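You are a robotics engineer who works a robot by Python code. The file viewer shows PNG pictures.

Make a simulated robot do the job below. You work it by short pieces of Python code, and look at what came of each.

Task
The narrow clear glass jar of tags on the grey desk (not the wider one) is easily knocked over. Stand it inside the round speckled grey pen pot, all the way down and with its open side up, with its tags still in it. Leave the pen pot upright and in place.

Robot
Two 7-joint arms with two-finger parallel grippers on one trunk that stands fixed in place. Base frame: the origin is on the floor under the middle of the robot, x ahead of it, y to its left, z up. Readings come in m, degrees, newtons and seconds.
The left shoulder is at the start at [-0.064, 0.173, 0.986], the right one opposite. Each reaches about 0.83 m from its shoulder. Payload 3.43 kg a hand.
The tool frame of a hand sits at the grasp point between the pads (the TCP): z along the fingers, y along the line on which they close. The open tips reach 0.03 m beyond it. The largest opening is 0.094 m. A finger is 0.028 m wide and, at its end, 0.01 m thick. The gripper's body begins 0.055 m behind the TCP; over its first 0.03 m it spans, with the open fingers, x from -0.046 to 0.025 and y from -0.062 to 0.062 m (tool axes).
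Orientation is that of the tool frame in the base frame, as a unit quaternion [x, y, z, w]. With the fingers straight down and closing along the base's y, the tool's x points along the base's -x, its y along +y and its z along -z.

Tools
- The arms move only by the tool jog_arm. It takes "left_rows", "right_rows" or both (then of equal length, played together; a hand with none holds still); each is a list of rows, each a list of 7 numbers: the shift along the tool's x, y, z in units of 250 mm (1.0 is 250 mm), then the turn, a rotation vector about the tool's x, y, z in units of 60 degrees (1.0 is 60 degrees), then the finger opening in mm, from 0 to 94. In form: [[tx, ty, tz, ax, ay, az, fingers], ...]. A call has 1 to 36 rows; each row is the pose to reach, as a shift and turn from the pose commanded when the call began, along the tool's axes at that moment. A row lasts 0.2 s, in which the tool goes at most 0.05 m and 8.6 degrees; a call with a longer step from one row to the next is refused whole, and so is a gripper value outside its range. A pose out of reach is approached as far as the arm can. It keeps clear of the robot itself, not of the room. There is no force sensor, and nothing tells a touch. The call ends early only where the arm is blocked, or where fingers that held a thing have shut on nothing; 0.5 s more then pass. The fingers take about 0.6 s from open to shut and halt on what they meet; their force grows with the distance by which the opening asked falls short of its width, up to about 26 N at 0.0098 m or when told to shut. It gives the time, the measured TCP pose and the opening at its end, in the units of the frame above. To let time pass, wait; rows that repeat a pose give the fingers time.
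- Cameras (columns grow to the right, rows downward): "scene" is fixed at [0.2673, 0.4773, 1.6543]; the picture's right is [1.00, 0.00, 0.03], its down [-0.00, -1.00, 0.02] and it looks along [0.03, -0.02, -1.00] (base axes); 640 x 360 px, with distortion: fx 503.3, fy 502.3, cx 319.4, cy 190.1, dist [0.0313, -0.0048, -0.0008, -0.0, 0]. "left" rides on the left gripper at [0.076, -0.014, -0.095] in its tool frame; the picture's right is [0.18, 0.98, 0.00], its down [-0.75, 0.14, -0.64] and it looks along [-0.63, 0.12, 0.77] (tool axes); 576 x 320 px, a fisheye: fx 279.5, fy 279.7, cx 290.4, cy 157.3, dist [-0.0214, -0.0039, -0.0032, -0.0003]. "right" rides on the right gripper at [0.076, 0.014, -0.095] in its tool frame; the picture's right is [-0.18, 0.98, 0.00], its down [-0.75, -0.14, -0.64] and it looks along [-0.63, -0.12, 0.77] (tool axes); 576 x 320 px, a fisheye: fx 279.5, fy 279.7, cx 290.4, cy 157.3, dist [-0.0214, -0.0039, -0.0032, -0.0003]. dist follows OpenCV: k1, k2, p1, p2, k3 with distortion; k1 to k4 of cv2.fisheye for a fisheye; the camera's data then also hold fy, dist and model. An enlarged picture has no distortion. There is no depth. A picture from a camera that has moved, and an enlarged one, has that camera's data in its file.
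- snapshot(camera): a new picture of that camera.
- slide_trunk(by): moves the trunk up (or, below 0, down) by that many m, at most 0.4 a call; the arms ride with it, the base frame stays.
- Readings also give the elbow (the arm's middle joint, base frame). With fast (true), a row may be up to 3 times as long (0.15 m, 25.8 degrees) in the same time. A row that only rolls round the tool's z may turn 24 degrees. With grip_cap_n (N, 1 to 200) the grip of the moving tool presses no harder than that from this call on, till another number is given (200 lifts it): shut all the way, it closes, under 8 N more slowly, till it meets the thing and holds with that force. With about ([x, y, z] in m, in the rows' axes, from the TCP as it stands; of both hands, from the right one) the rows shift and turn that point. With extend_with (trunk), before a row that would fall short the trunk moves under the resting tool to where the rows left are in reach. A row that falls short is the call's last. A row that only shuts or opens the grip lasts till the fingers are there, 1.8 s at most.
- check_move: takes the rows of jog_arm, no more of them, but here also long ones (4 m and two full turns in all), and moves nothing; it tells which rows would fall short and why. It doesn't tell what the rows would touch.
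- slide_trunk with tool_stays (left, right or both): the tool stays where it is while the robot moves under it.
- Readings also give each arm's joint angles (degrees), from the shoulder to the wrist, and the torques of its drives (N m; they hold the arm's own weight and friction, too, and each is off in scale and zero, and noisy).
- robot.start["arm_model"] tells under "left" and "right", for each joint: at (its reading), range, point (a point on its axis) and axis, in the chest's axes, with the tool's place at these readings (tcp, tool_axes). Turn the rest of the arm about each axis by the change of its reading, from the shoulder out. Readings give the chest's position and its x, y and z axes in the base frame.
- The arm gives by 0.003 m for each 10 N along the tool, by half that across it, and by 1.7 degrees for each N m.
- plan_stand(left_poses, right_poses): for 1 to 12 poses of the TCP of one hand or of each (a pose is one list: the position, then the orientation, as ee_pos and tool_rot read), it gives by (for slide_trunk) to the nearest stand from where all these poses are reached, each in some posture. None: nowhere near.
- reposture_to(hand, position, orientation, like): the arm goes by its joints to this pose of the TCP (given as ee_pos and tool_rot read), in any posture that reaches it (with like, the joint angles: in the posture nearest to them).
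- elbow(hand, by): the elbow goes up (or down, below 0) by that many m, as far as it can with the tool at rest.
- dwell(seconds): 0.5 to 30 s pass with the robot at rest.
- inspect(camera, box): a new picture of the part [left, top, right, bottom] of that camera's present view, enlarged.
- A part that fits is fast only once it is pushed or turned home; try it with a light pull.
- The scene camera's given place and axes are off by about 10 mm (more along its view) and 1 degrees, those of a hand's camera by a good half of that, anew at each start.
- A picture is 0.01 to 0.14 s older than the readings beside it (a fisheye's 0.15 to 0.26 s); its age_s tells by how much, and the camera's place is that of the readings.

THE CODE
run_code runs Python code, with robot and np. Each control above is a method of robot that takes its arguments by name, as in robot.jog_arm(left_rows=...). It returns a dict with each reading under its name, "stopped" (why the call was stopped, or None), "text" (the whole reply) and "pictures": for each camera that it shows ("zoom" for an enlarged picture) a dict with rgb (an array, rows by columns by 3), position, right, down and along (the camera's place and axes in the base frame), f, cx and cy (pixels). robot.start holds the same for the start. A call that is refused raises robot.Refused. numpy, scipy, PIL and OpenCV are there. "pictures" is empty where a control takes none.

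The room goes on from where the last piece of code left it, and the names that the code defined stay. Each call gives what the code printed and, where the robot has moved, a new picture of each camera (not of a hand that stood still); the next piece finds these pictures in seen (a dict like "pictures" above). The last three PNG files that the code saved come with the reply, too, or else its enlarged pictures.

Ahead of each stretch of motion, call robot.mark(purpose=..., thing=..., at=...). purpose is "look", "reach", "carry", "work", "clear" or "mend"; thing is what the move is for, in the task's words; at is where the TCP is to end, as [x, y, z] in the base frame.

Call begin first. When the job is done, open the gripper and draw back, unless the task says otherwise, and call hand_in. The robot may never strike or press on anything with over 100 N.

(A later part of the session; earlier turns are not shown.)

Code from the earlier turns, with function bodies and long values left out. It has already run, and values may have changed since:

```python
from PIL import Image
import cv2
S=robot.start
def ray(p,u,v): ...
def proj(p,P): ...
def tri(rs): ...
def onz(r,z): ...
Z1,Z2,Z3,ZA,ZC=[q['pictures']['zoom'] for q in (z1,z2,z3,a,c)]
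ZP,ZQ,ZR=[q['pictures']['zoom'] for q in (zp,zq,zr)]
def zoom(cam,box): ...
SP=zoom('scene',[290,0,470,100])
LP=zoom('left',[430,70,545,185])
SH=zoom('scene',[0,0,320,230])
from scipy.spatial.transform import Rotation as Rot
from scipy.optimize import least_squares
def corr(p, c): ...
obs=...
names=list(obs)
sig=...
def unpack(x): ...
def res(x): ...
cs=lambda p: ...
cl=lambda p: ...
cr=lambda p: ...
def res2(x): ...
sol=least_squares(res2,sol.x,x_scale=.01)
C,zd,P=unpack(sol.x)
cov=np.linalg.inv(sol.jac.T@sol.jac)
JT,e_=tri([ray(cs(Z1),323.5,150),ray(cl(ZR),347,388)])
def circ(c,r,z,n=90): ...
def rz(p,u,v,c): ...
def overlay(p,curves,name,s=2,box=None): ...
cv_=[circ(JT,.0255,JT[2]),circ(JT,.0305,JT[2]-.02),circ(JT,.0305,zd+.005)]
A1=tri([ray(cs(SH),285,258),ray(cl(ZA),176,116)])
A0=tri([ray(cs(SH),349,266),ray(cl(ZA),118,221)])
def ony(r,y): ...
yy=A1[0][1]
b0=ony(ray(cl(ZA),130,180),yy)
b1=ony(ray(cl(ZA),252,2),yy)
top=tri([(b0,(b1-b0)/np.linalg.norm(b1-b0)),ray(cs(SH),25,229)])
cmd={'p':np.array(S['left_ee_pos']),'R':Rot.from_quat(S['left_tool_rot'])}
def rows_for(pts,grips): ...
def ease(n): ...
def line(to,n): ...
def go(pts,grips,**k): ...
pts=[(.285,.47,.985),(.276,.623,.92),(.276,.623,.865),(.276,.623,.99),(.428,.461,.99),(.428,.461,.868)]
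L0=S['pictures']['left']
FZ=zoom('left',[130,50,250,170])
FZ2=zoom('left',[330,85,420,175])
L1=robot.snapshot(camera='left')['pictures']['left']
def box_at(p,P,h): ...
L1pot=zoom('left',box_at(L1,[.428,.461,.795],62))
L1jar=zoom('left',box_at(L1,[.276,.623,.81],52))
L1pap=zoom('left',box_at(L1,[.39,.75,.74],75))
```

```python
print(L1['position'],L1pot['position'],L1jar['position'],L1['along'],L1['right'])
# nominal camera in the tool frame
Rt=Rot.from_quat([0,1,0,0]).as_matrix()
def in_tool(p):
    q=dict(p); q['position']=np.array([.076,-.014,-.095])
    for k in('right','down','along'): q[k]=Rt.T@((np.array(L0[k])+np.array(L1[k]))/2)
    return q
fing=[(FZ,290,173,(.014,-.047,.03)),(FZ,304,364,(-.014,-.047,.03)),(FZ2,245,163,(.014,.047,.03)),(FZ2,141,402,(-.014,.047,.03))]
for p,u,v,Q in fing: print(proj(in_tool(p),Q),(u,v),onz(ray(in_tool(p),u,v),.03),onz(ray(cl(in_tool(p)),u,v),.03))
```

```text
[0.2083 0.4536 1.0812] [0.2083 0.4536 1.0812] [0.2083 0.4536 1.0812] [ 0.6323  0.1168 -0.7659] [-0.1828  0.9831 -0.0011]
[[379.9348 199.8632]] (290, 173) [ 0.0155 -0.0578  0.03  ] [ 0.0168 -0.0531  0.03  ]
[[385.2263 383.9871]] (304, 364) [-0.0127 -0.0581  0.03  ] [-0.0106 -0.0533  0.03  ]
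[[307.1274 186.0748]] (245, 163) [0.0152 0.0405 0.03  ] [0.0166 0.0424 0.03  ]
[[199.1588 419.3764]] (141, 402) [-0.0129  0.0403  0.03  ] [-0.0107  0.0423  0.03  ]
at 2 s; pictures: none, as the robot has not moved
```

```python
obs['p1a'].append(('l',L1pap,338,92)); obs['p2a'].append(('l',L1pap,182.5,264.5)); obs['p2b'].append(('l',L1pap,120.5,361.5))
obs['p1c']=[('l',LP,513.5,174.5),('l',L1pap,536,155)]
obs['p1d']=[('l',LP,394.5,279.5),('l',L1pap,416.5,275.5)]
obs['p2c']=[('l',LP,348,298.5),('l',L1pap,367.5,297)]
obs['p2d']=[('l',LP,263.5,382),('l',L1pap,287,387.5)]
obs['p3c']=[('l',LP,218.5,396.5),('l',L1pap,241.5,403)]
def key(p): return tuple(np.round(p['position'],4))
def bundle(verbose=True):
    global C,zd,D,OFF,names,cov
    names=list(obs)
    keys=sorted({key(p) for n in names for k,p,u,v in obs[n] if k=='l'})
    P0=np.array([tri([ray(p,u,v) for _,p,u,v in obs[n]])[0] for n in names])
    nk=len(keys)
    def un(x): return {'s':x[:6],'l':x[6:12],'r':x[12:18]},x[18],dict(zip(keys,x[19:19+6*nk].reshape(-1,6))),x[19+6*nk:22+6*nk],dict(zip(names,x[22+6*nk:].reshape(-1,3)))
    def rs(x):
        C,zd,O,F,D=un(x); r=[]
        for k in C: r+=list(C[k]/sig[k])
        for k in O: r+=list(O[k]/np.array([.0005]*3+[.001]*3))
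        r+=list(F/np.array([.0007,.0005,.0007]))
        for p,u,v,Q in fing:
            r+=list((proj(corr(in_tool(p),C['l']),np.array(Q)+F*np.sign(Q))[0]-[u,v])/2.5)
        for n,Q in D.items():
            for k,p,u,v in obs[n]:
                r+=list((proj(corr(p,C[k]+(O[key(p)] if k=='l' else 0)),Q)[0]-[u,v])/(.8 if n[0] in 'pq' else 2.5))
            if n[0]=='p': r.append((Q[2]-zd)/.0003)
            if n=='dc': r.append((Q[2]-zd+.001)/.001)
        for a_,b_ in (('door1','door2'),('door1','door3'),('safe1','safe2'),('safe1','safe3')): r.append((D[a_][2]-D[b_][2])/.001)
        return np.array(r)
    s=least_squares(rs,np.r_[np.zeros(18),.74,np.zeros(6*nk+3),P0.ravel()],x_scale=.01)
    C,zd,OFF,F,D=un(s.x); cov=np.linalg.inv(s.jac.T@s.jac)
    print('cost',s.cost,len(s.fun)-len(s.x),'zd',zd,np.sqrt(cov[18,18]),'F',F,'sd p',np.sqrt(np.diag(cov))[22+6*nk:25+6*nk])
    for k in C: print(k,C[k][:3],np.degrees(C[k][3:]))
    print(OFF)
sig['l']=sig['r']=np.array([.005,.005,.007]+[np.radians(.5)]*3)
bundle()
cl=lambda p:corr(p,C['l']+OFF.get(key(p),0))
JT,e_=tri([ray(cs(Z1),323.5,150),ray(cl(ZR),347,388),ray(cl(L1jar),319,413)]);print('jar top',JT,e_)
print('pot top',tri([ray(cs(Z2),340,187),ray(cr(ZC),433,466),ray(cl(L1pot),283,403)]))
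```

```text
cost 15.205975674895948 55 zd 0.7351829650085436 0.0036268459950792335 F [-0.0005  0.0001  0.    ] sd p [0.0017 0.0029 0.0036]
s [-0.0003  0.0006 -0.0032] [ 0.3614 -0.1163 -1.2644]
l [0.007  0.0012 0.0078] [0.0107 0.3811 0.0265]
r [0.0005 0.0049 0.0005] [0.0834 0.0316 0.7148]
{(np.float64(0.2083), np.float64(0.4536), np.float64(1.0812)): array([-0.0002, -0.0004,  0.0002,  0.0007, -0.0003, -0.0006]), (np.float64(0.2168), np.float64(0.2982), np.float64(1.1377)): array([ 0.0002,  0.0004, -0.0002, -0.0007,  0.0003,  0.0008])}
jar top [0.28   0.6344 0.8536] [0.0007192518506754962, 0.0007956992447810438, 0.0002482301465738886]
pot top (array([0.4344, 0.4705, 0.8317]), [0.001278245003803788, 0.001983209489333432, 0.0007858274854464681])
at 2 s; pictures: none, as the robot has not moved
```

```python
robot.mark(purpose='reach',thing='narrow clear glass jar of tags',at=[.280,.634,.862])
p0=cmd['p'].copy(); p2=np.array([.280,.635,.915]); p1=np.array([.281,.615,.975])
r2=go([(1-s)**2*p0+2*s*(1-s)*p1+s*s*p2 for s in ease(9)],94)
L2=robot.snapshot(camera='left')['pictures']['left']
L2pot=zoom('left',box_at(cl(L2),[.434,.470,.79],55))
L2jar=zoom('left',box_at(cl(L2),[.280,.634,.82],68))
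L2pap=zoom('left',box_at(cl(L2),[.35,.76,.74],100))
```

```text
None cmd [0.28  0.635 0.915] {'clock': 4.2, 'left_ee_pos': [0.2786, 0.6342, 0.9163], 'left_tool_rot': [0.0, 1.0, 0.0, 0.0], 'left_grip_width': 0.0937, 'left_joint angles': [43.4, 31.4, -11.7, 51.1, 1.3, 76.6, -54.0], 'left_joint torques': [-1.46, -17.95, 0.13, -6.62, 0.14, -0.01, -0.11], 'left_elbow': [0.1014, 0.3937, 1.1552], "left joints allow a turn about the tool's z of": [130.0, -240.0]}
at 4 s; pictures: scene, left, 032_zoom.png, 033_zoom.png, 034_zoom.png
```

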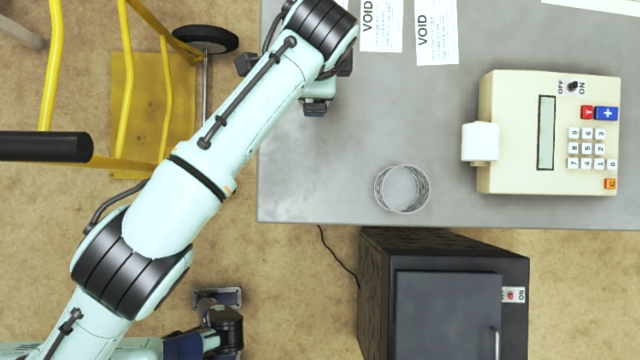

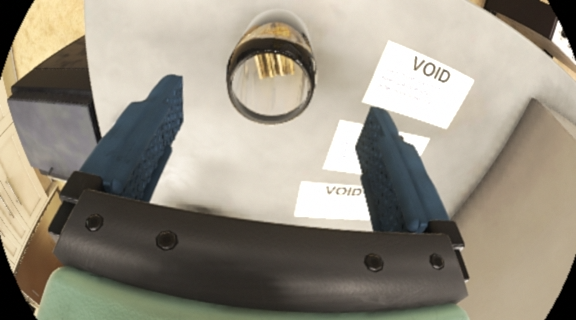

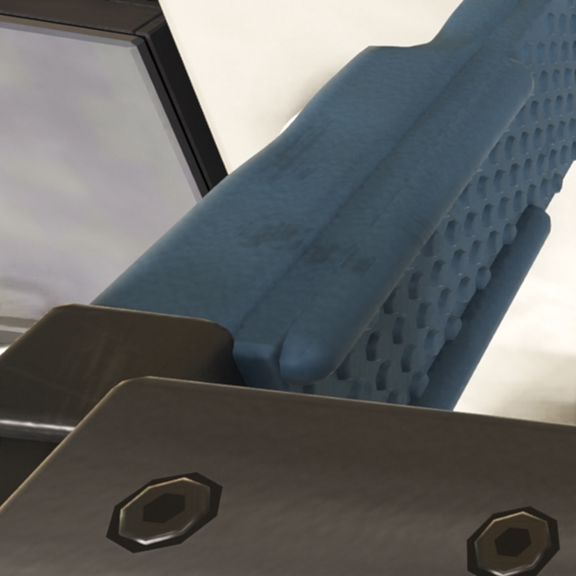

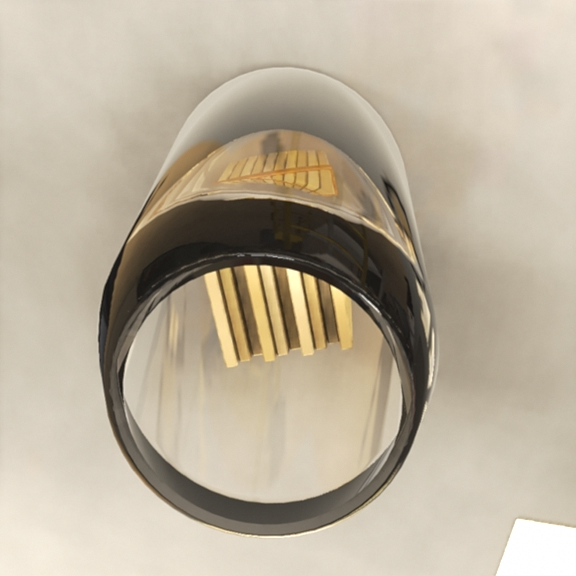

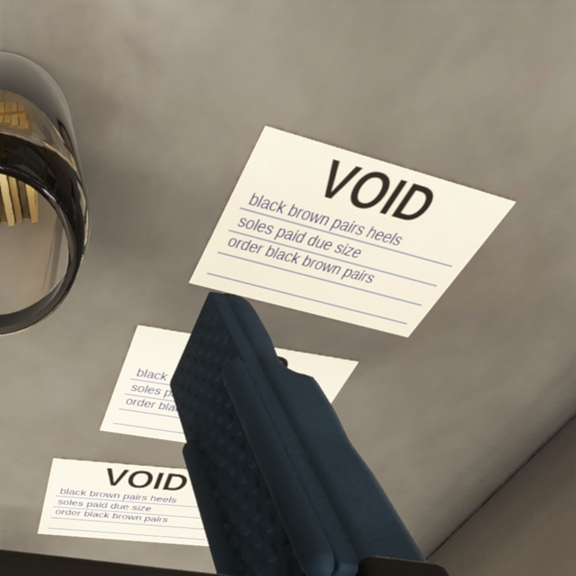

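```python
for n,uv in dict(p1a=(265.5,125),p1c=(516.5,202),p1d=(408.5,337),p2a=(138,325),p2b=(100,430.5),p2c=(359,361),p3a=(52.5,458.5),p3b=(37.5,534)).items(): obs[n].append(('l',L2pap,*uv))
obs['p1b']=[('s',SP,193,145),('l',L2pap,189,283)]
bundle()
JT,e_=tri([ray(cs(Z1),323.5,150),ray(cl(ZR),347,388),ray(cl(L1jar),319,413),ray(cl(L2jar),262,385)]);print('jar top',JT,e_)
PT,e_=tri([ray(cs(Z2),340,187),ray(cr(ZC),433,466),ray(cl(L1pot),283,403)]);print(PT,e_)
def crop(p,box,s,name):
    im=Image.fromarray(p['rgb']).crop(box); im.resize((im.width*s,im.height*s),Image.BICUBIC).save(name)
crop(L2jar,(80,50,460,550),2,'a.png'); crop(L1jar,(50,160,450,520),3,'b.png'); crop(L1pot,(110,70,460,530),3,'c.png')
```

```text
cost 19.293897328100197 73 zd 0.7368286799402687 0.0020302705564537254 F [-0.0005  0.0001  0.    ] sd p [0.0011 0.0011 0.002 ]
s [-0.0005  0.0004  0.0014] [ 0.1979 -0.1872 -1.2307]
l [0.0076 0.0016 0.0078] [ 0.1516  0.1839 -0.1033]
r [ 0.0009  0.0046 -0.0002] [ 0.1247 -0.032   0.624 ]
{(np.float64(0.2015), np.float64(0.6193), np.float64(1.0102)): array([ 0.0002,  0.0003, -0.    , -0.0003,  0.0006, -0.    ]), (np.float64(0.2083), np.float64(0.4536), np.float64(1.0812)): array([-0.0006, -0.0007,  0.0003,  0.001 , -0.0012, -0.0008]), (np.float64(0.2168), np.float64(0.2982), np.float64(1.1377)): array([ 0.0003,  0.0003, -0.0003, -0.0006,  0.0006,  0.0008])}
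jar top [0.2785 0.6303 0.8555] [0.0013674570250727285, 0.00038255824592490524, 0.0006169979532162874, 0.0019926695929667303]
[0.4324 0.4686 0.8328] [0.001082871451978149, 0.0019219077778918072, 0.0010411947440442904]
at 4 s; pictures: a.png, b.png, c.png
```

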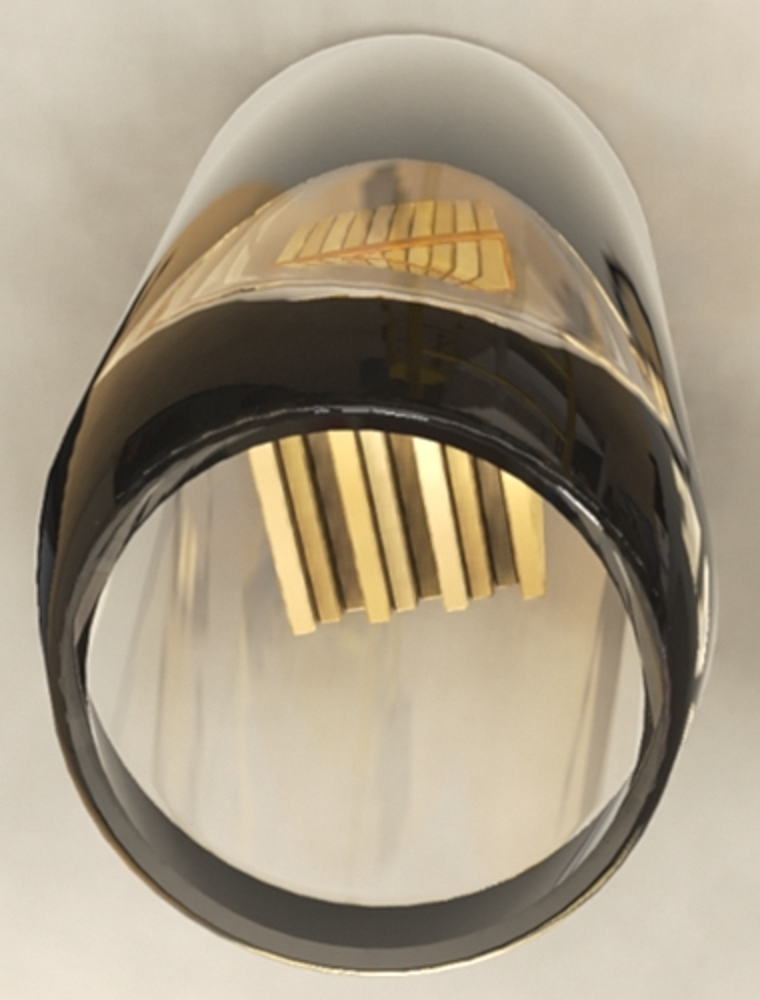

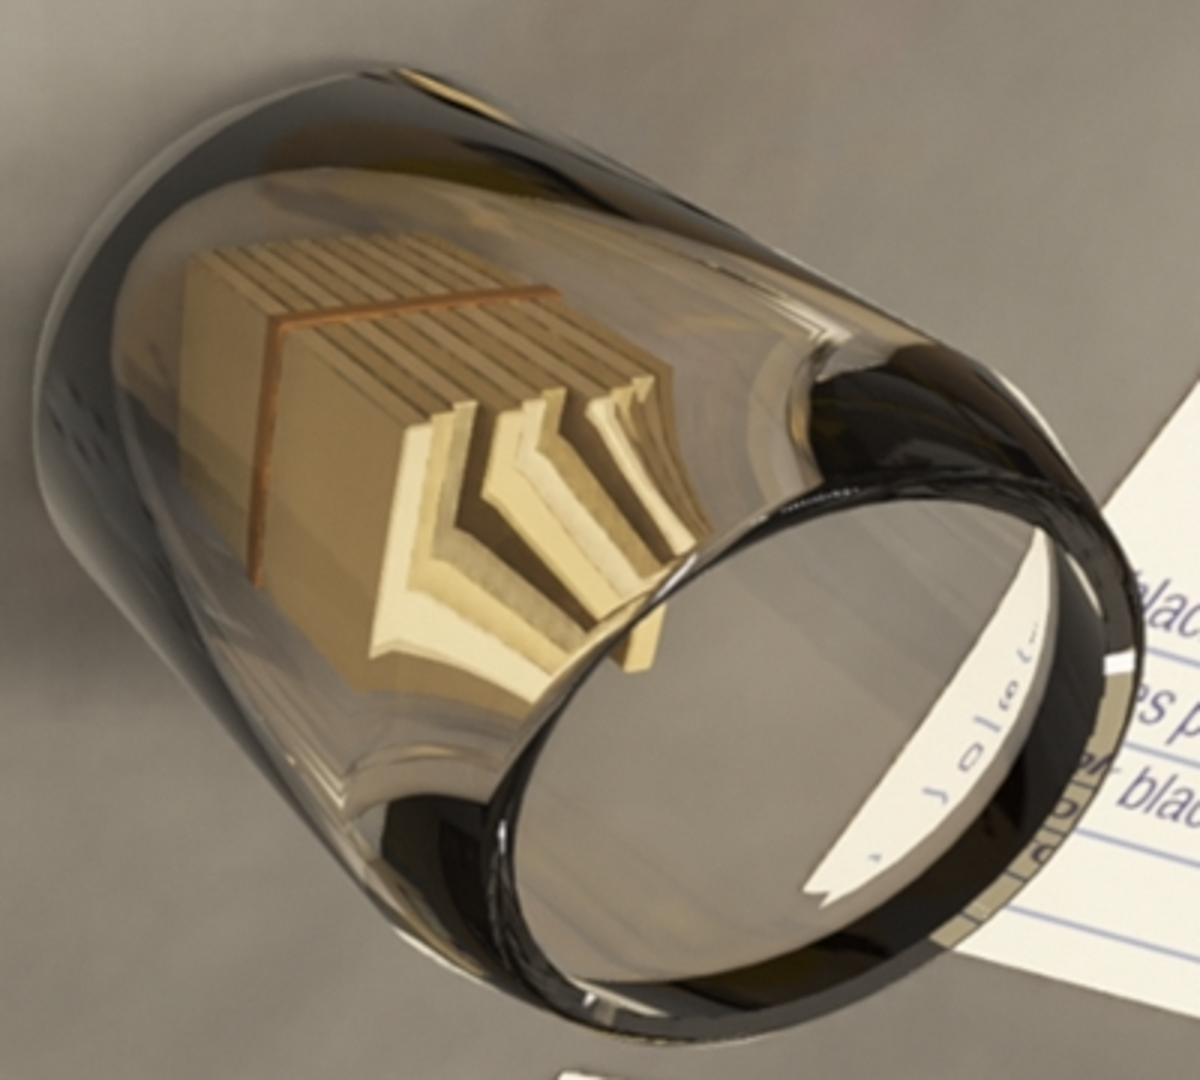

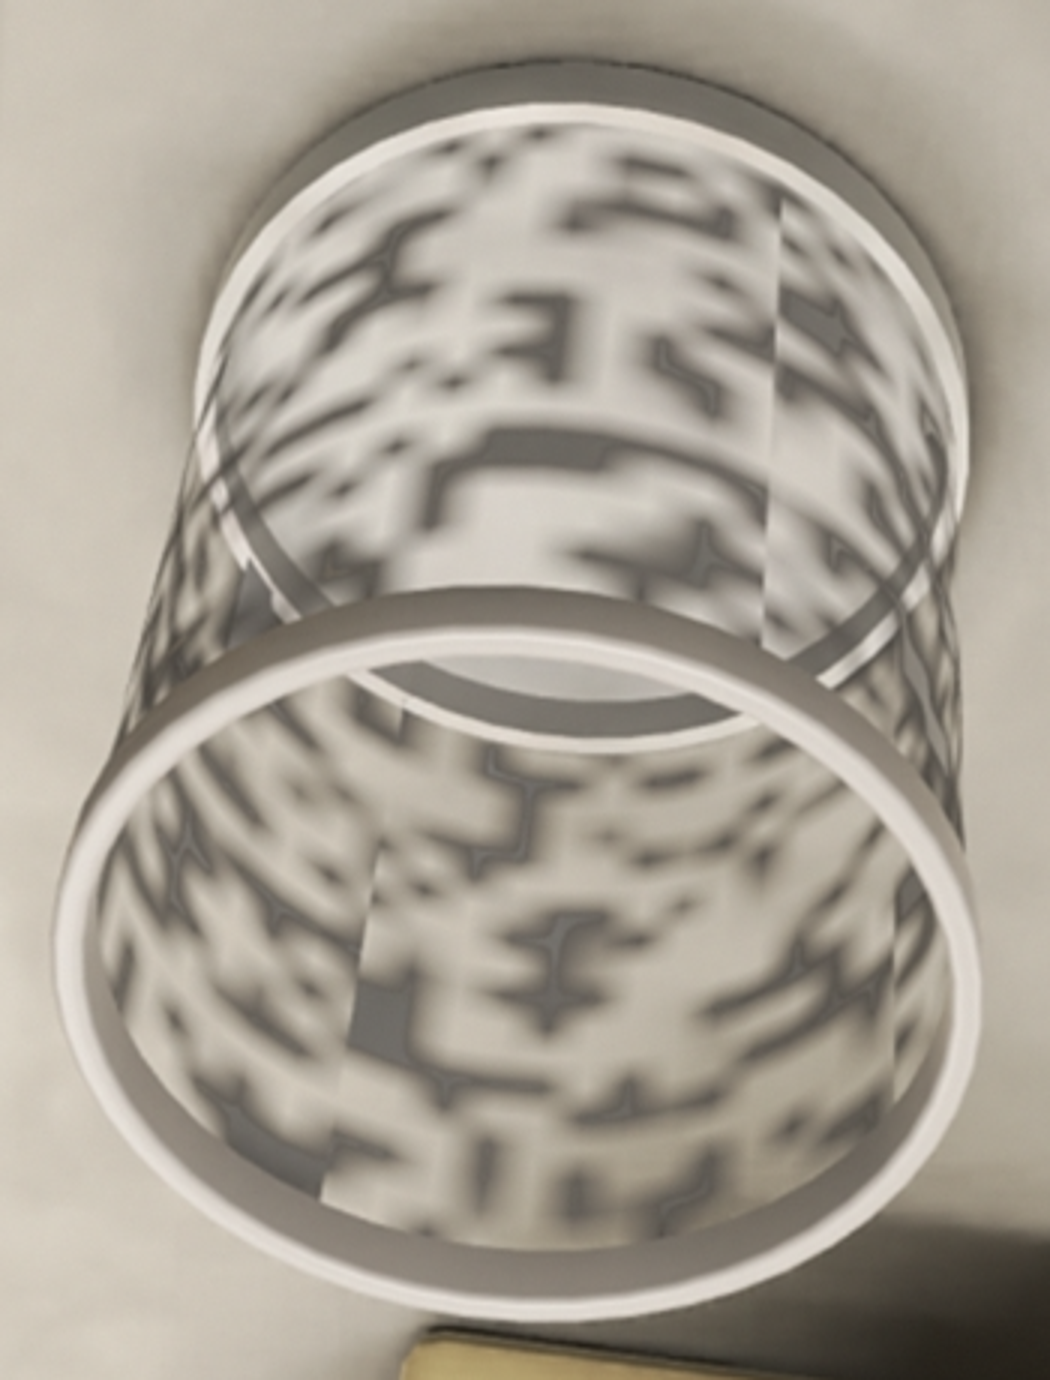

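```python
def uncrop(pts,o,s): return [(o[0]+(u+.5)/s-.5,o[1]+(v+.5)/s-.5) for u,v in pts]
def rad(p,pts,c,z): return np.array([np.linalg.norm(onz(ray(p,u,v),z)[:2]-c[:2]) for u,v in pts])
U=lambda pts:uncrop(pts,(110,70),3)
rim=U([(520,639),(300,678),(150,781),(70,940),(116,1103),(300,1262),(540,1311),(760,1265),(922,1130),(966,985),(900,815),(740,688)])
foot=U([(560,60),(400,98),(300,180),(700,78),(820,140),(905,228)])
ring_o=U([(560,103),(400,137),(280,227),(197,400),(700,121),(850,210),(968,440)])
ring_i=U([(600,738),(480,719),(700,725),(400,681)])
floor=U([(600,702),(500,688),(680,694),(440,665)])
pp=cl(L1pot)
def rs(x):
    c=x[:2]; return np.r_[rad(pp,rim,c,x[2])-x[3],rad(pp,foot,c,zd)-x[4],rad(pp,ring_o,c,x[5])-x[4]]
s=least_squares(rs,[.43,.47,.83,.039,.04,.745]); print('pot',s.x,s.x[2]-zd,s.x[5]-zd,np.abs(s.fun).max()); PC=s.x[:3].copy()
ri=rad(pp,ring_i,PC,s.x[5]); print('inner',ri)
for h in (.001,.002,.003,.004): print(h,rad(pp,floor,PC,zd+h))
# jar
UA=lambda pts:uncrop(pts,(80,50),2); UB=lambda pts:uncrop(pts,(50,160),3)
pa,pb=cl(L2jar),cl(L1jar)
rimA=UA([(350,411),(200,452),(105,548),(69,680),(120,840),(250,943),(390,966),(530,926),(630,815),(661,670),(600,525),(480,434)])
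rimB=UB([(850,491),(680,578),(540,725),(500,850),(590,1003),(700,1030),(950,935),(1120,662),(1095,540),(980,484)])
wallA=[UA([(160,250),(100,372)]),UA([(660,280),(691,430)])]
wallB=[UB([(540,135),(700,210),(850,296)]),UB([(130,622),(230,745),(340,873)])]
def rz(p,u,v,c):
    o,d=ray(p,u,v); t=((c[:2]-o[:2])@d[:2])/(d[:2]@d[:2]); Q=o+t*d
    return np.array([np.linalg.norm(Q[:2]-c[:2]),Q[2]-zd])
def rs(x):
    c=x[:2]; return np.r_[rad(pa,rimA,c,x[2])-x[3],rad(pb,rimB,c,x[2])-x[3],[rz(pa,u,v,c)[0]-x[4] for w in wallA for u,v in w],[rz(pb,u,v,c)[0]-x[4] for w in wallB for u,v in w]]
s=least_squares(rs,[.28,.63,.855,.024,.03]); print('jar',s.x,s.x[2]-zd,s.fun); JC=s.x[:3].copy()
print('foot',rad(pa,UA([(410,34),(300,68),(220,145),(520,66),(610,155)]),JC,zd+.002))
for w in (UB([(850,296),(930,338),(975,358),(1020,390),(1060,440),(1100,500)]),UB([(340,873),(390,925),(430,953),(480,983),(550,1015)])):
    print(np.array([rz(pb,u,v,JC) for u,v in w]))
cv_=[circ(JC,s.x[3]+.001,JC[2]),circ(JC,s.x[4],zd+.094),circ(JC,s.x[4],zd+.003),circ(JC,s.x[4],zd+.1)]
overlay(pb,cv_,'b.png',3,(50,160,450,520)); overlay(pa,cv_,'a.png',2,(80,50,460,550))
```

```text
pot [0.4327 0.469  0.8341 0.0394 0.0406 0.7457] 0.09723796856722478 0.00887329062434905 0.000919677431200451
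inner [0.0393 0.0393 0.039  0.0386]
0.001 [0.0402 0.0402 0.0399 0.0399]
0.002 [0.0395 0.0395 0.0391 0.0391]
0.003 [0.0387 0.0387 0.0384 0.0384]
0.004 [0.0379 0.0379 0.0377 0.0377]
jar [0.2798 0.6299 0.8571 0.0239 0.0299] 0.12027907685235972 [ 0.0003  0.0002 -0.0001 -0.0001  0.0003  0.0004  0.     -0.     -0.0004
  0.0002  0.0004  0.0006  0.0001 -0.0005 -0.0002 -0.0003 -0.0008 -0.0002
 -0.0001 -0.0003  0.0004  0.0001  0.0001 -0.      0.0001  0.0002 -0.001
 -0.0001 -0.0003  0.0001  0.0005  0.0004]
foot [0.0291 0.0289 0.0294 0.0287 0.0287]
[[0.0296 0.083 ]
 [0.0297 0.0955]
 [0.03   0.1019]
 [0.0296 0.1088]
 [0.0281 0.1162]
 [0.0261 0.124 ]]
[[0.0303 0.092 ]
 [0.0299 0.1032]
 [0.0289 0.1099]
 [0.0275 0.1173]
 [0.0252 0.1259]]
at 4 s; pictures: b.png, a.png
```

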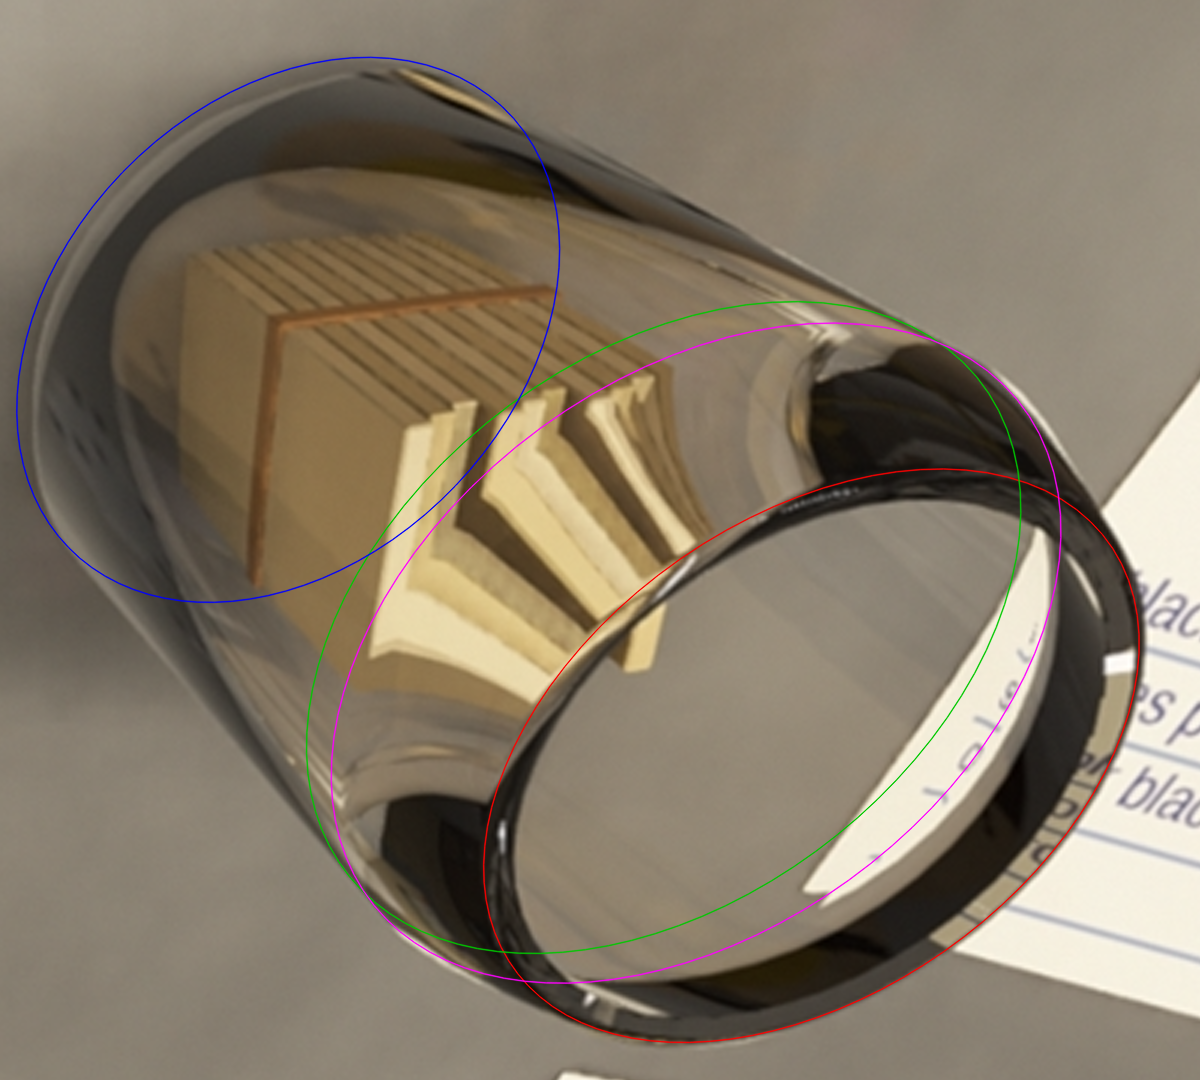

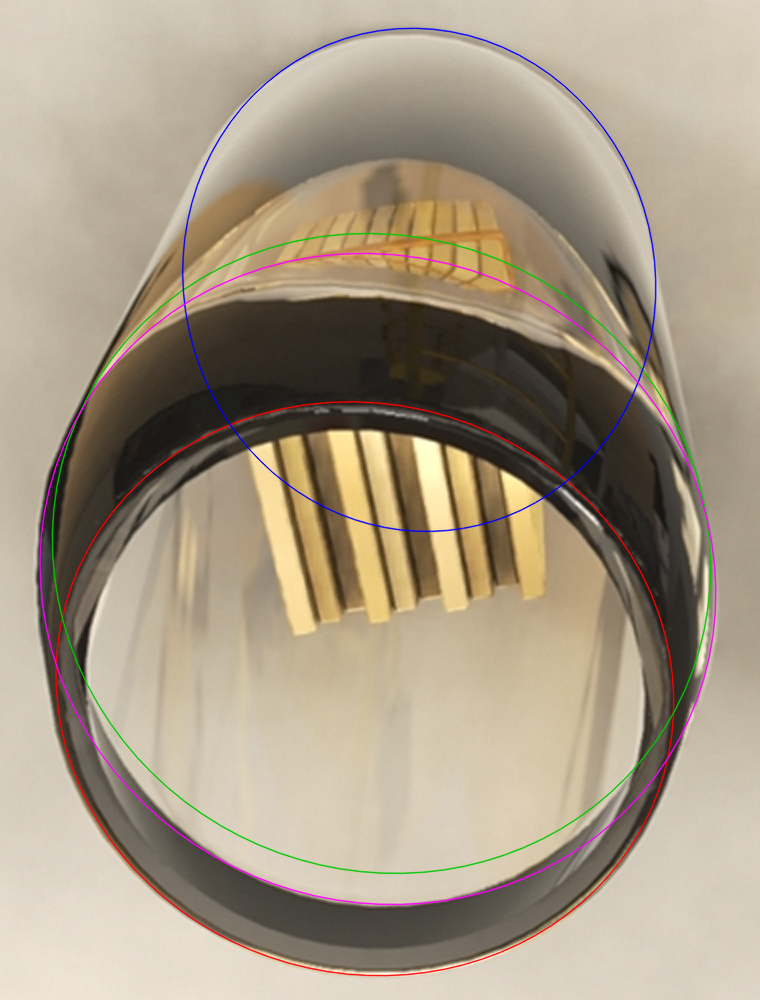

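```python
G=np.array([.2821,.6314,.8642])
robot.mark(purpose='reach',thing='narrow clear glass jar of tags',at=G.tolist())
r3=go(line(G,5),[91,87,83,79,76])
L3=robot.snapshot(camera='left')['pictures']['left']
L3jar=zoom('left',box_at(cl(L3),[.280,.630,.835],95))
L3pap=zoom('left',box_at(cl(L3),[.33,.76,.74],100))
pc=cl(L3jar); print(L3['position']+[.076,.014,-.095])
overlay(pc,cv_,'a.png',2)
```

```text
None cmd [0.2821 0.6314 0.8642] {'clock': 5.7, 'left_ee_pos': [0.2815, 0.6308, 0.8633], 'left_tool_rot': [0.0, 1.0, -0.001, 0.0], 'left_grip_width': 0.076, 'left_joint angles': [43.3, 33.4, -11.5, 57.4, 1.4, 68.5, -53.6], 'left_joint torques': [-2.2, -18.73, 0.07, -6.0, 0.04, -0.02, -0.04], 'left_elbow': [0.1103, 0.397, 1.1441], "left joints allow a turn about the tool's z of": [130.0, -240.0]}
[0.2801 0.6289 0.8644]
at 6 s; pictures: scene, left, a.png
```

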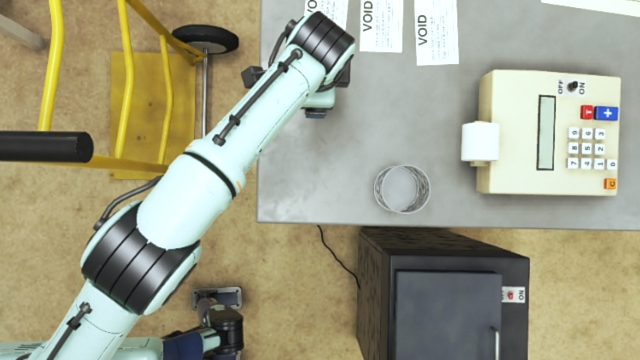

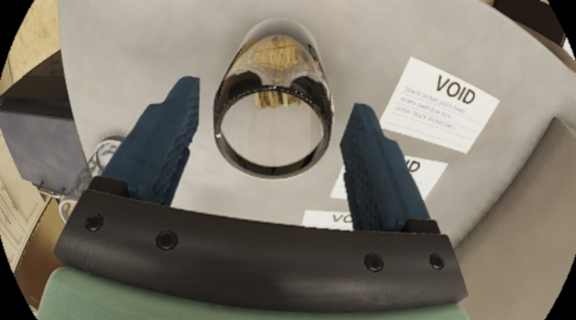

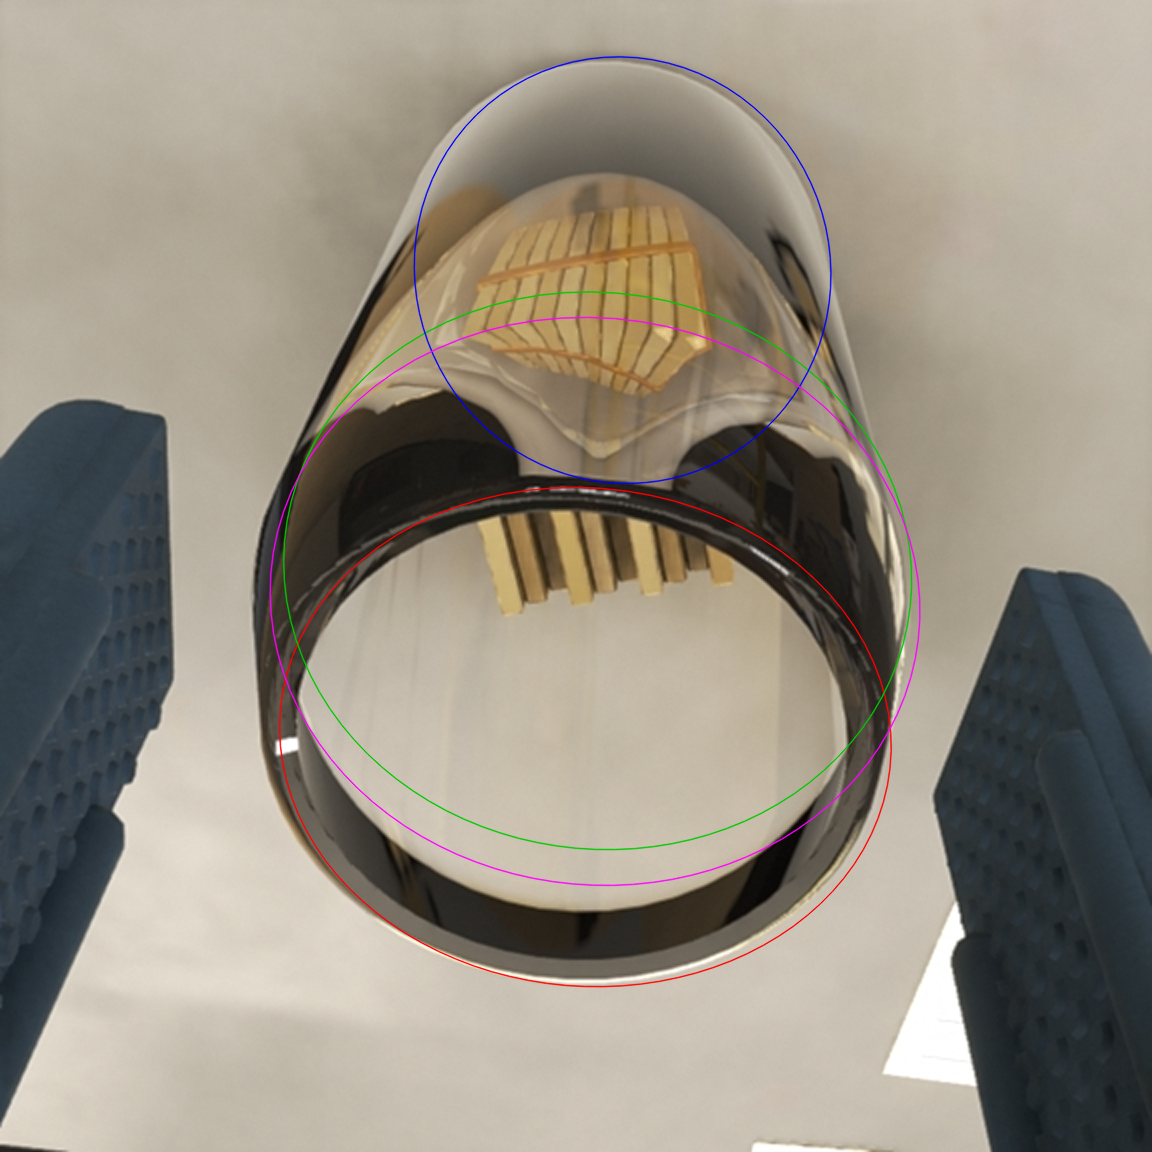

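```python
BX=box_at(cl(L3),[.280,.630,.835],95)
robot.mark(purpose='reach',thing='narrow clear glass jar of tags',at=G.tolist())
r4=go([G],0,grip_cap_n=18)
L4jar=zoom('left',BX)
```

```text
None cmd [0.2821 0.6314 0.8642] {'clock': 7.1, 'left_ee_pos': [0.2814, 0.6309, 0.8634], 'left_tool_rot': [0.0, 1.0, 0.0, 0.0], 'left_grip_width': 0.0587, 'left_joint angles': [43.3, 33.4, -11.5, 57.4, 1.4, 68.4, -53.6], 'left_joint torques': [-1.97, -17.94, 0.12, -6.58, 0.06, 0.1, -0.06], 'left_elbow': [0.1103, 0.397, 1.1441], "left joints allow a turn about the tool's z of": [130.0, -240.0]}
at 7 s; pictures: scene, left, 042_zoom.png
```

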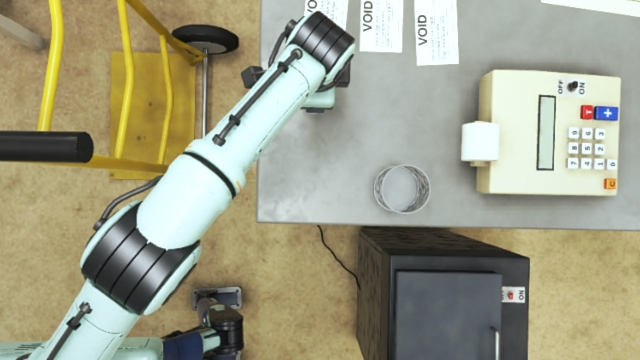

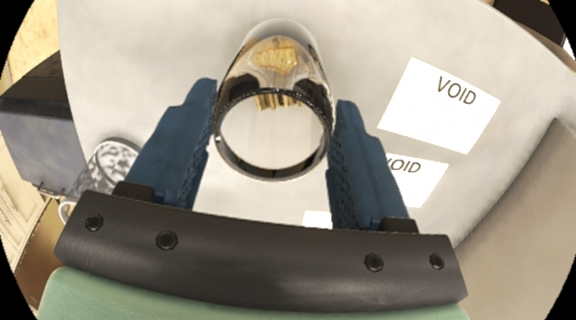

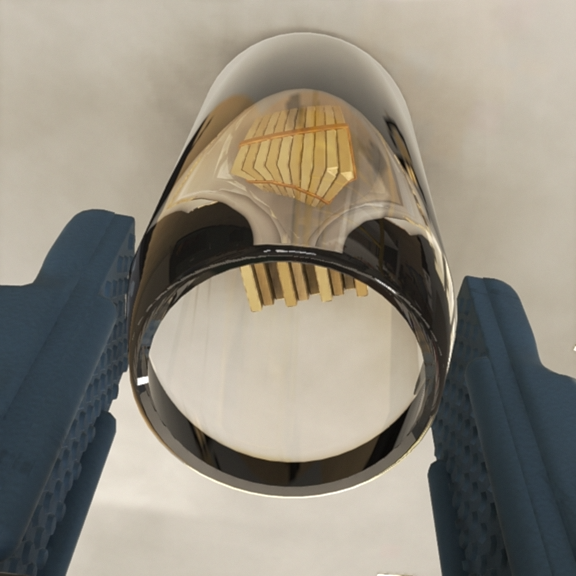

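```python
T=G+np.r_[PC[:2]-JC[:2],.002]; print(T)
robot.mark(purpose='carry',thing='narrow clear glass jar of tags',at=T.tolist())
r5=go(line(G+[0,0,.025],3),0)
L5jar=zoom('left',BX)
```

```text
[0.435  0.4706 0.8662]
None cmd [0.2821 0.6314 0.8892] {'clock': 8.2, 'left_ee_pos': [0.2812, 0.6296, 0.8873], 'left_tool_rot': [0.0, 1.0, 0.0, 0.0], 'left_grip_width': 0.0584, 'left_joint angles': [43.0, 32.1, -11.6, 55.1, 1.1, 72.1, -53.4], 'left_joint torques': [-2.14, -19.76, 0.1, -7.36, 0.04, 0.21, -0.06], 'left_elbow': [0.1071, 0.3948, 1.1529], "left joints allow a turn about the tool's z of": [130.0, -240.0]}
at 8 s; pictures: scene, left, 045_zoom.png
```

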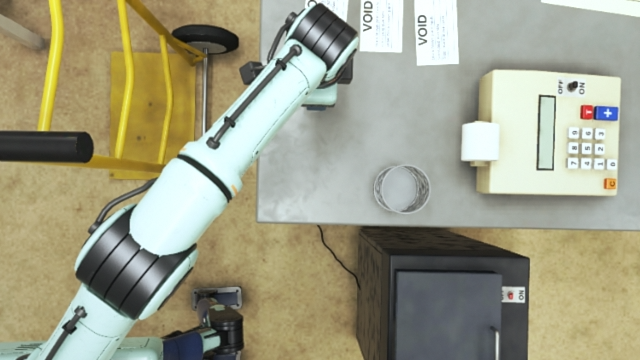

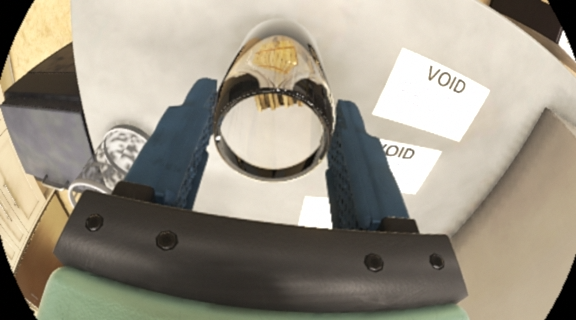

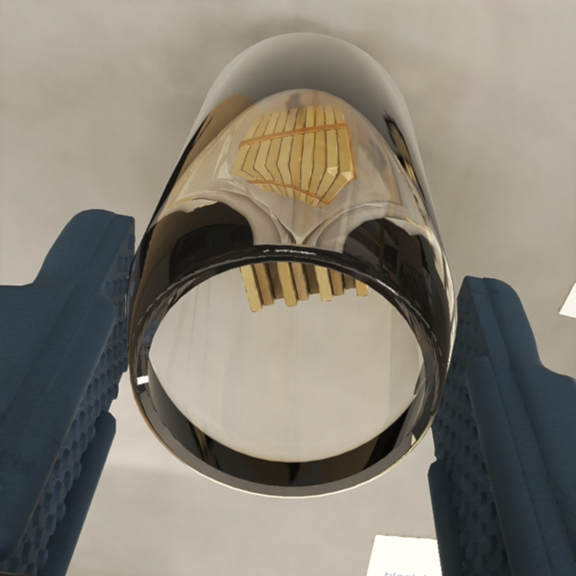

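```python
p0=cmd['p'].copy(); p3=np.array([T[0]-.0005,T[1]+.0005,.981]); p1=p0+[0,0,.11]; p2=p3+[-.05,.05,.035]
path=[(1-s)**3*p0+3*s*(1-s)**2*p1+3*s*s*(1-s)*p2+s**3*p3 for s in ease(14)]
print(np.array([[np.linalg.norm(q[:2]-T[:2]),q[2]-.1275-PC[2]] for q in path]).T)
assert all(q[2]-.1275-PC[2]>.015 for q in path if np.linalg.norm(q[:2]-T[:2])<.13)
robot.mark(purpose='carry',thing='narrow clear glass jar of tags',at=T.tolist())
r6=go(path,0)
L6=robot.snapshot(camera='left')['pictures']['left']
L6jar=zoom('left',BX)
L6pot=zoom('left',[215,0,335,110])
R6=zoom('right',[490,0,576,110])
```

```text
[[ 0.2219  0.2206  0.216   0.206   0.1893  0.166   0.1378  0.1072  0.0772
   0.0504  0.0287  0.0132  0.0038  0.0007]
 [-0.0676 -0.0549 -0.0372 -0.0176  0.0011  0.0167  0.0279  0.0342  0.0358
   0.0338  0.0296  0.0248  0.0209  0.0194]]
None cmd [0.4345 0.4711 0.981 ] {'clock': 11.6, 'left_ee_pos': [0.4354, 0.4704, 0.9818], 'left_tool_rot': [0.0, 1.0, 0.0, 0.0], 'left_grip_width': 0.0584, 'left_joint angles': [18.0, 38.2, -11.2, 33.5, -6.8, 91.7, -28.6], 'left_joint torques': [-4.74, -18.72, 0.9, -7.41, 0.08, 0.19, -0.07], 'left_elbow': [0.1786, 0.3236, 1.1417], "left joints allow a turn about the tool's z of": [150.0, -210.0]}
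at 12 s; pictures: scene, left, 049_zoom.png, 050_zoom.png, 051_zoom.png
```

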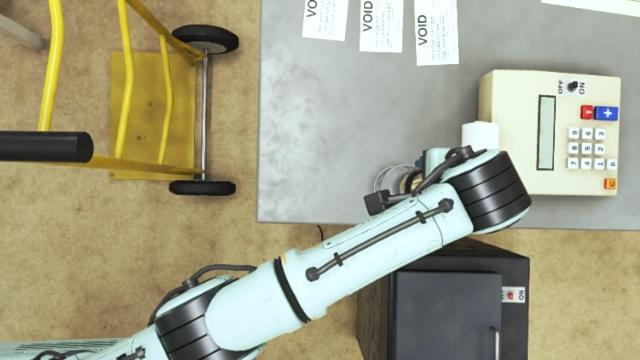

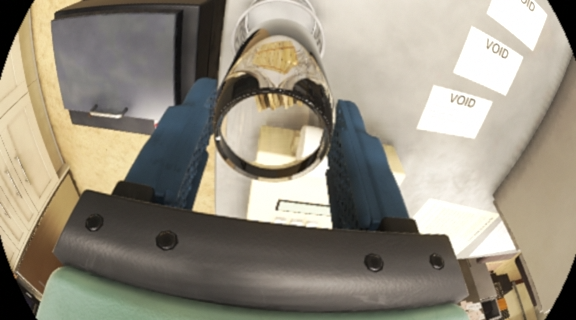

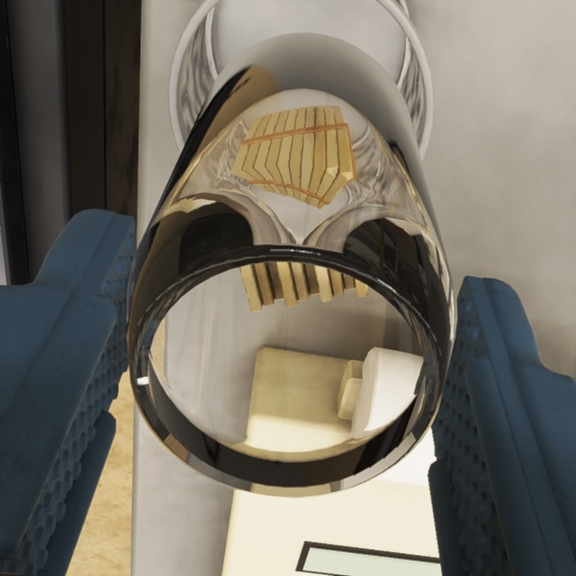

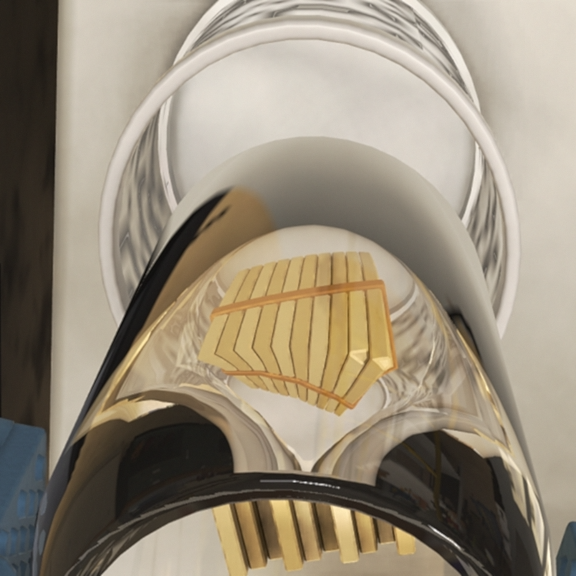

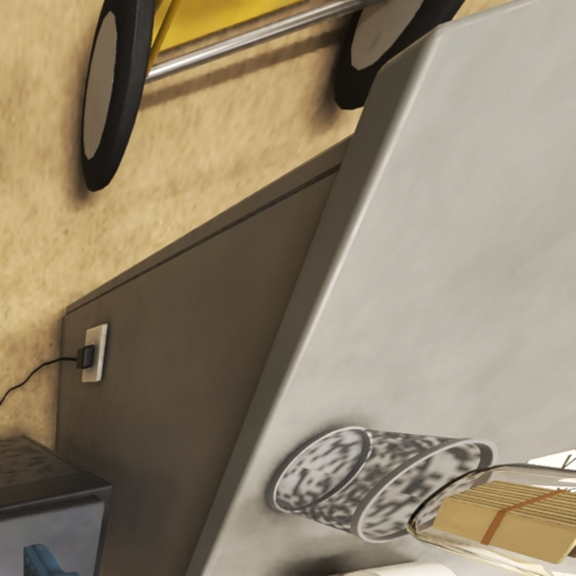

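```python
p6=cl(L6pot)
rim6=[(310,32),(230,45),(160,93),(120,160),(107,230),(114,295),(400,54),(470,118),(505,190),(513,250),(506,305)]
def rs(x): return np.r_[rad(p6,rim6,x,x[2])-x[3],rad(pp,rim,x,x[2])-x[3]]
s=least_squares(rs,[*PC,.0394]); print('pot rim',s.x,np.abs(s.fun).max())
s2=least_squares(lambda x:rad(p6,rim6,x,PC[2])-x[2],[*PC[:2],.0394]); print(s2.x)
tcp=L6['position']+[.076,.014,-.095]; print('tcp',tcp)
zb=tcp[2]-.1275
ft=[(320,136),(260,148),(210,178),(380,150),(430,184)]
s3=least_squares(lambda x:rad(p6,ft,x,zb+.002)-.029,PC[:2]); print('jar foot',s3.x,s3.fun)
overlay(p6,[circ(PC,.0394,PC[2]),circ(PC,.029,zb+.002)],'a.png',2)
```

```text
pot rim [0.4341 0.4684 0.8326 0.0397] 0.0014359552047449875
[0.4337 0.4679 0.0396]
tcp [0.4346 0.47   0.981 ]
jar foot [0.435  0.4707] [ 0.0001 -0.0001  0.0001 -0.      0.    ]
at 12 s; pictures: a.png
```

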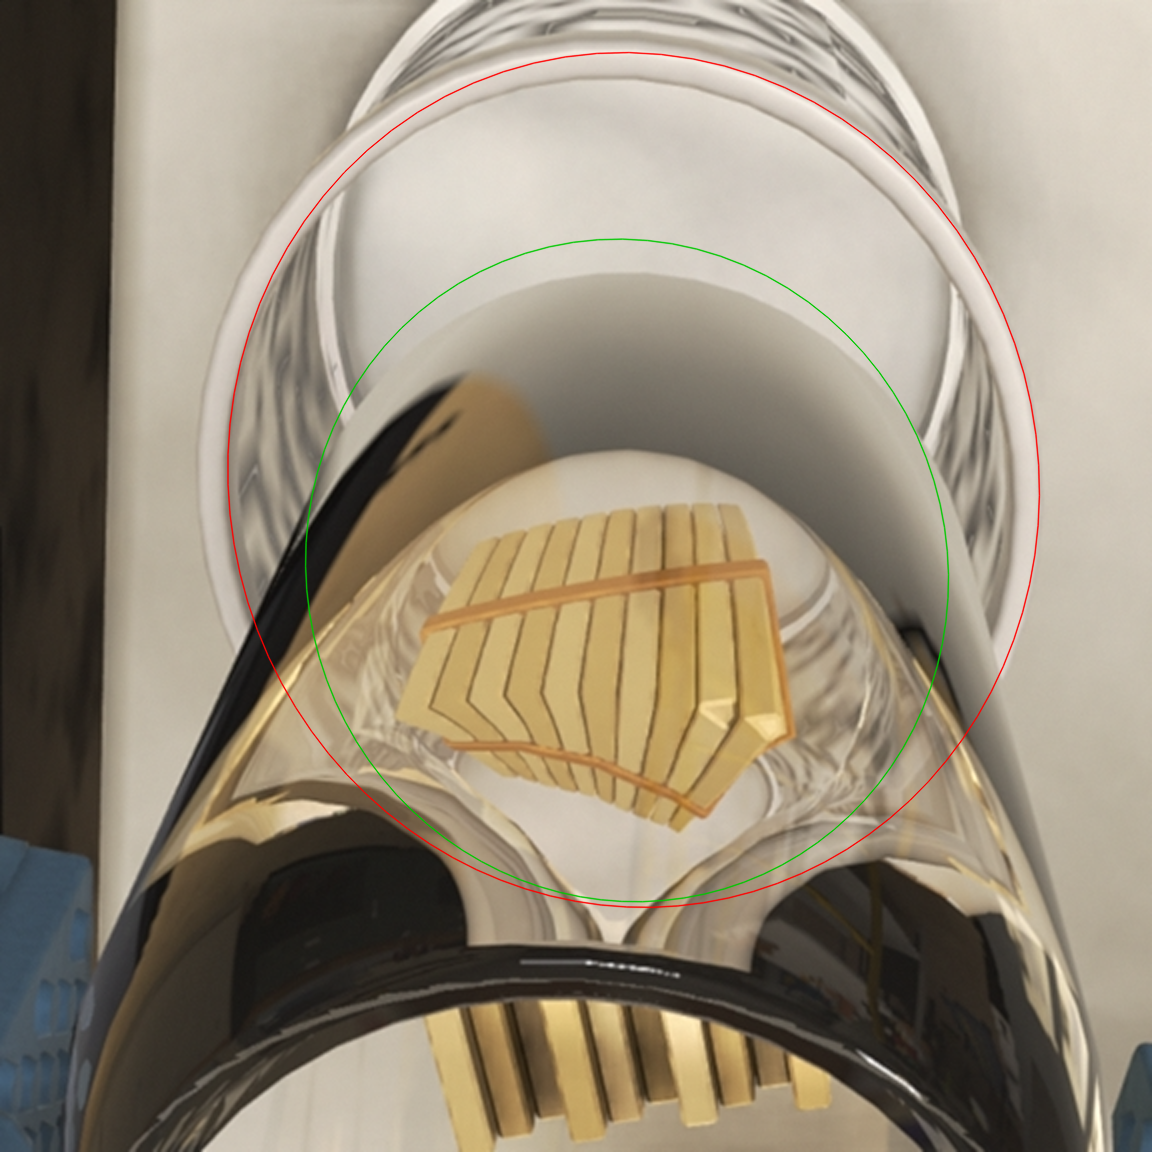

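```python
T=np.array([.4332,.4685,.8660])
robot.mark(purpose='carry',thing='narrow clear glass jar of tags',at=T.tolist())
p0=cmd['p'].copy()
zs=[.977,.968,.955,.939,.922,.906,.892,.881,.874,.870,.8675,.866]
path=[np.r_[p0[:2]+(T[:2]-p0[:2])*min(1,(i+1)/2),z] for i,z in enumerate(zs)]
r7=go(path,0)
L7=robot.snapshot(camera='left')['pictures']['left']
L7jar=zoom('left',BX)
R7=zoom('right',[505,25,576,105])
S7=zoom('scene',[360,150,444,225])
print(L7['position']+[.076,.014,-.095])
```

```text
None cmd [0.4332 0.4685 0.866 ] {'clock': 14.3, 'left_ee_pos': [0.4335, 0.4688, 0.8684], 'left_tool_rot': [0.0, 1.0, 0.0, 0.0], 'left_grip_width': 0.0584, 'left_joint angles': [19.4, 38.6, -11.2, 54.0, -6.7, 70.6, -27.4], 'left_joint torques': [-3.85, -17.22, 0.87, -6.68, 0.07, 0.01, -0.08], 'left_elbow': [0.177, 0.3311, 1.1384], "left joints allow a turn about the tool's z of": [160.0, -220.0]}
[0.4329 0.4676 0.8686]
at 14 s; pictures: scene, left, 055_zoom.png, 056_zoom.png, 057_zoom.png
```

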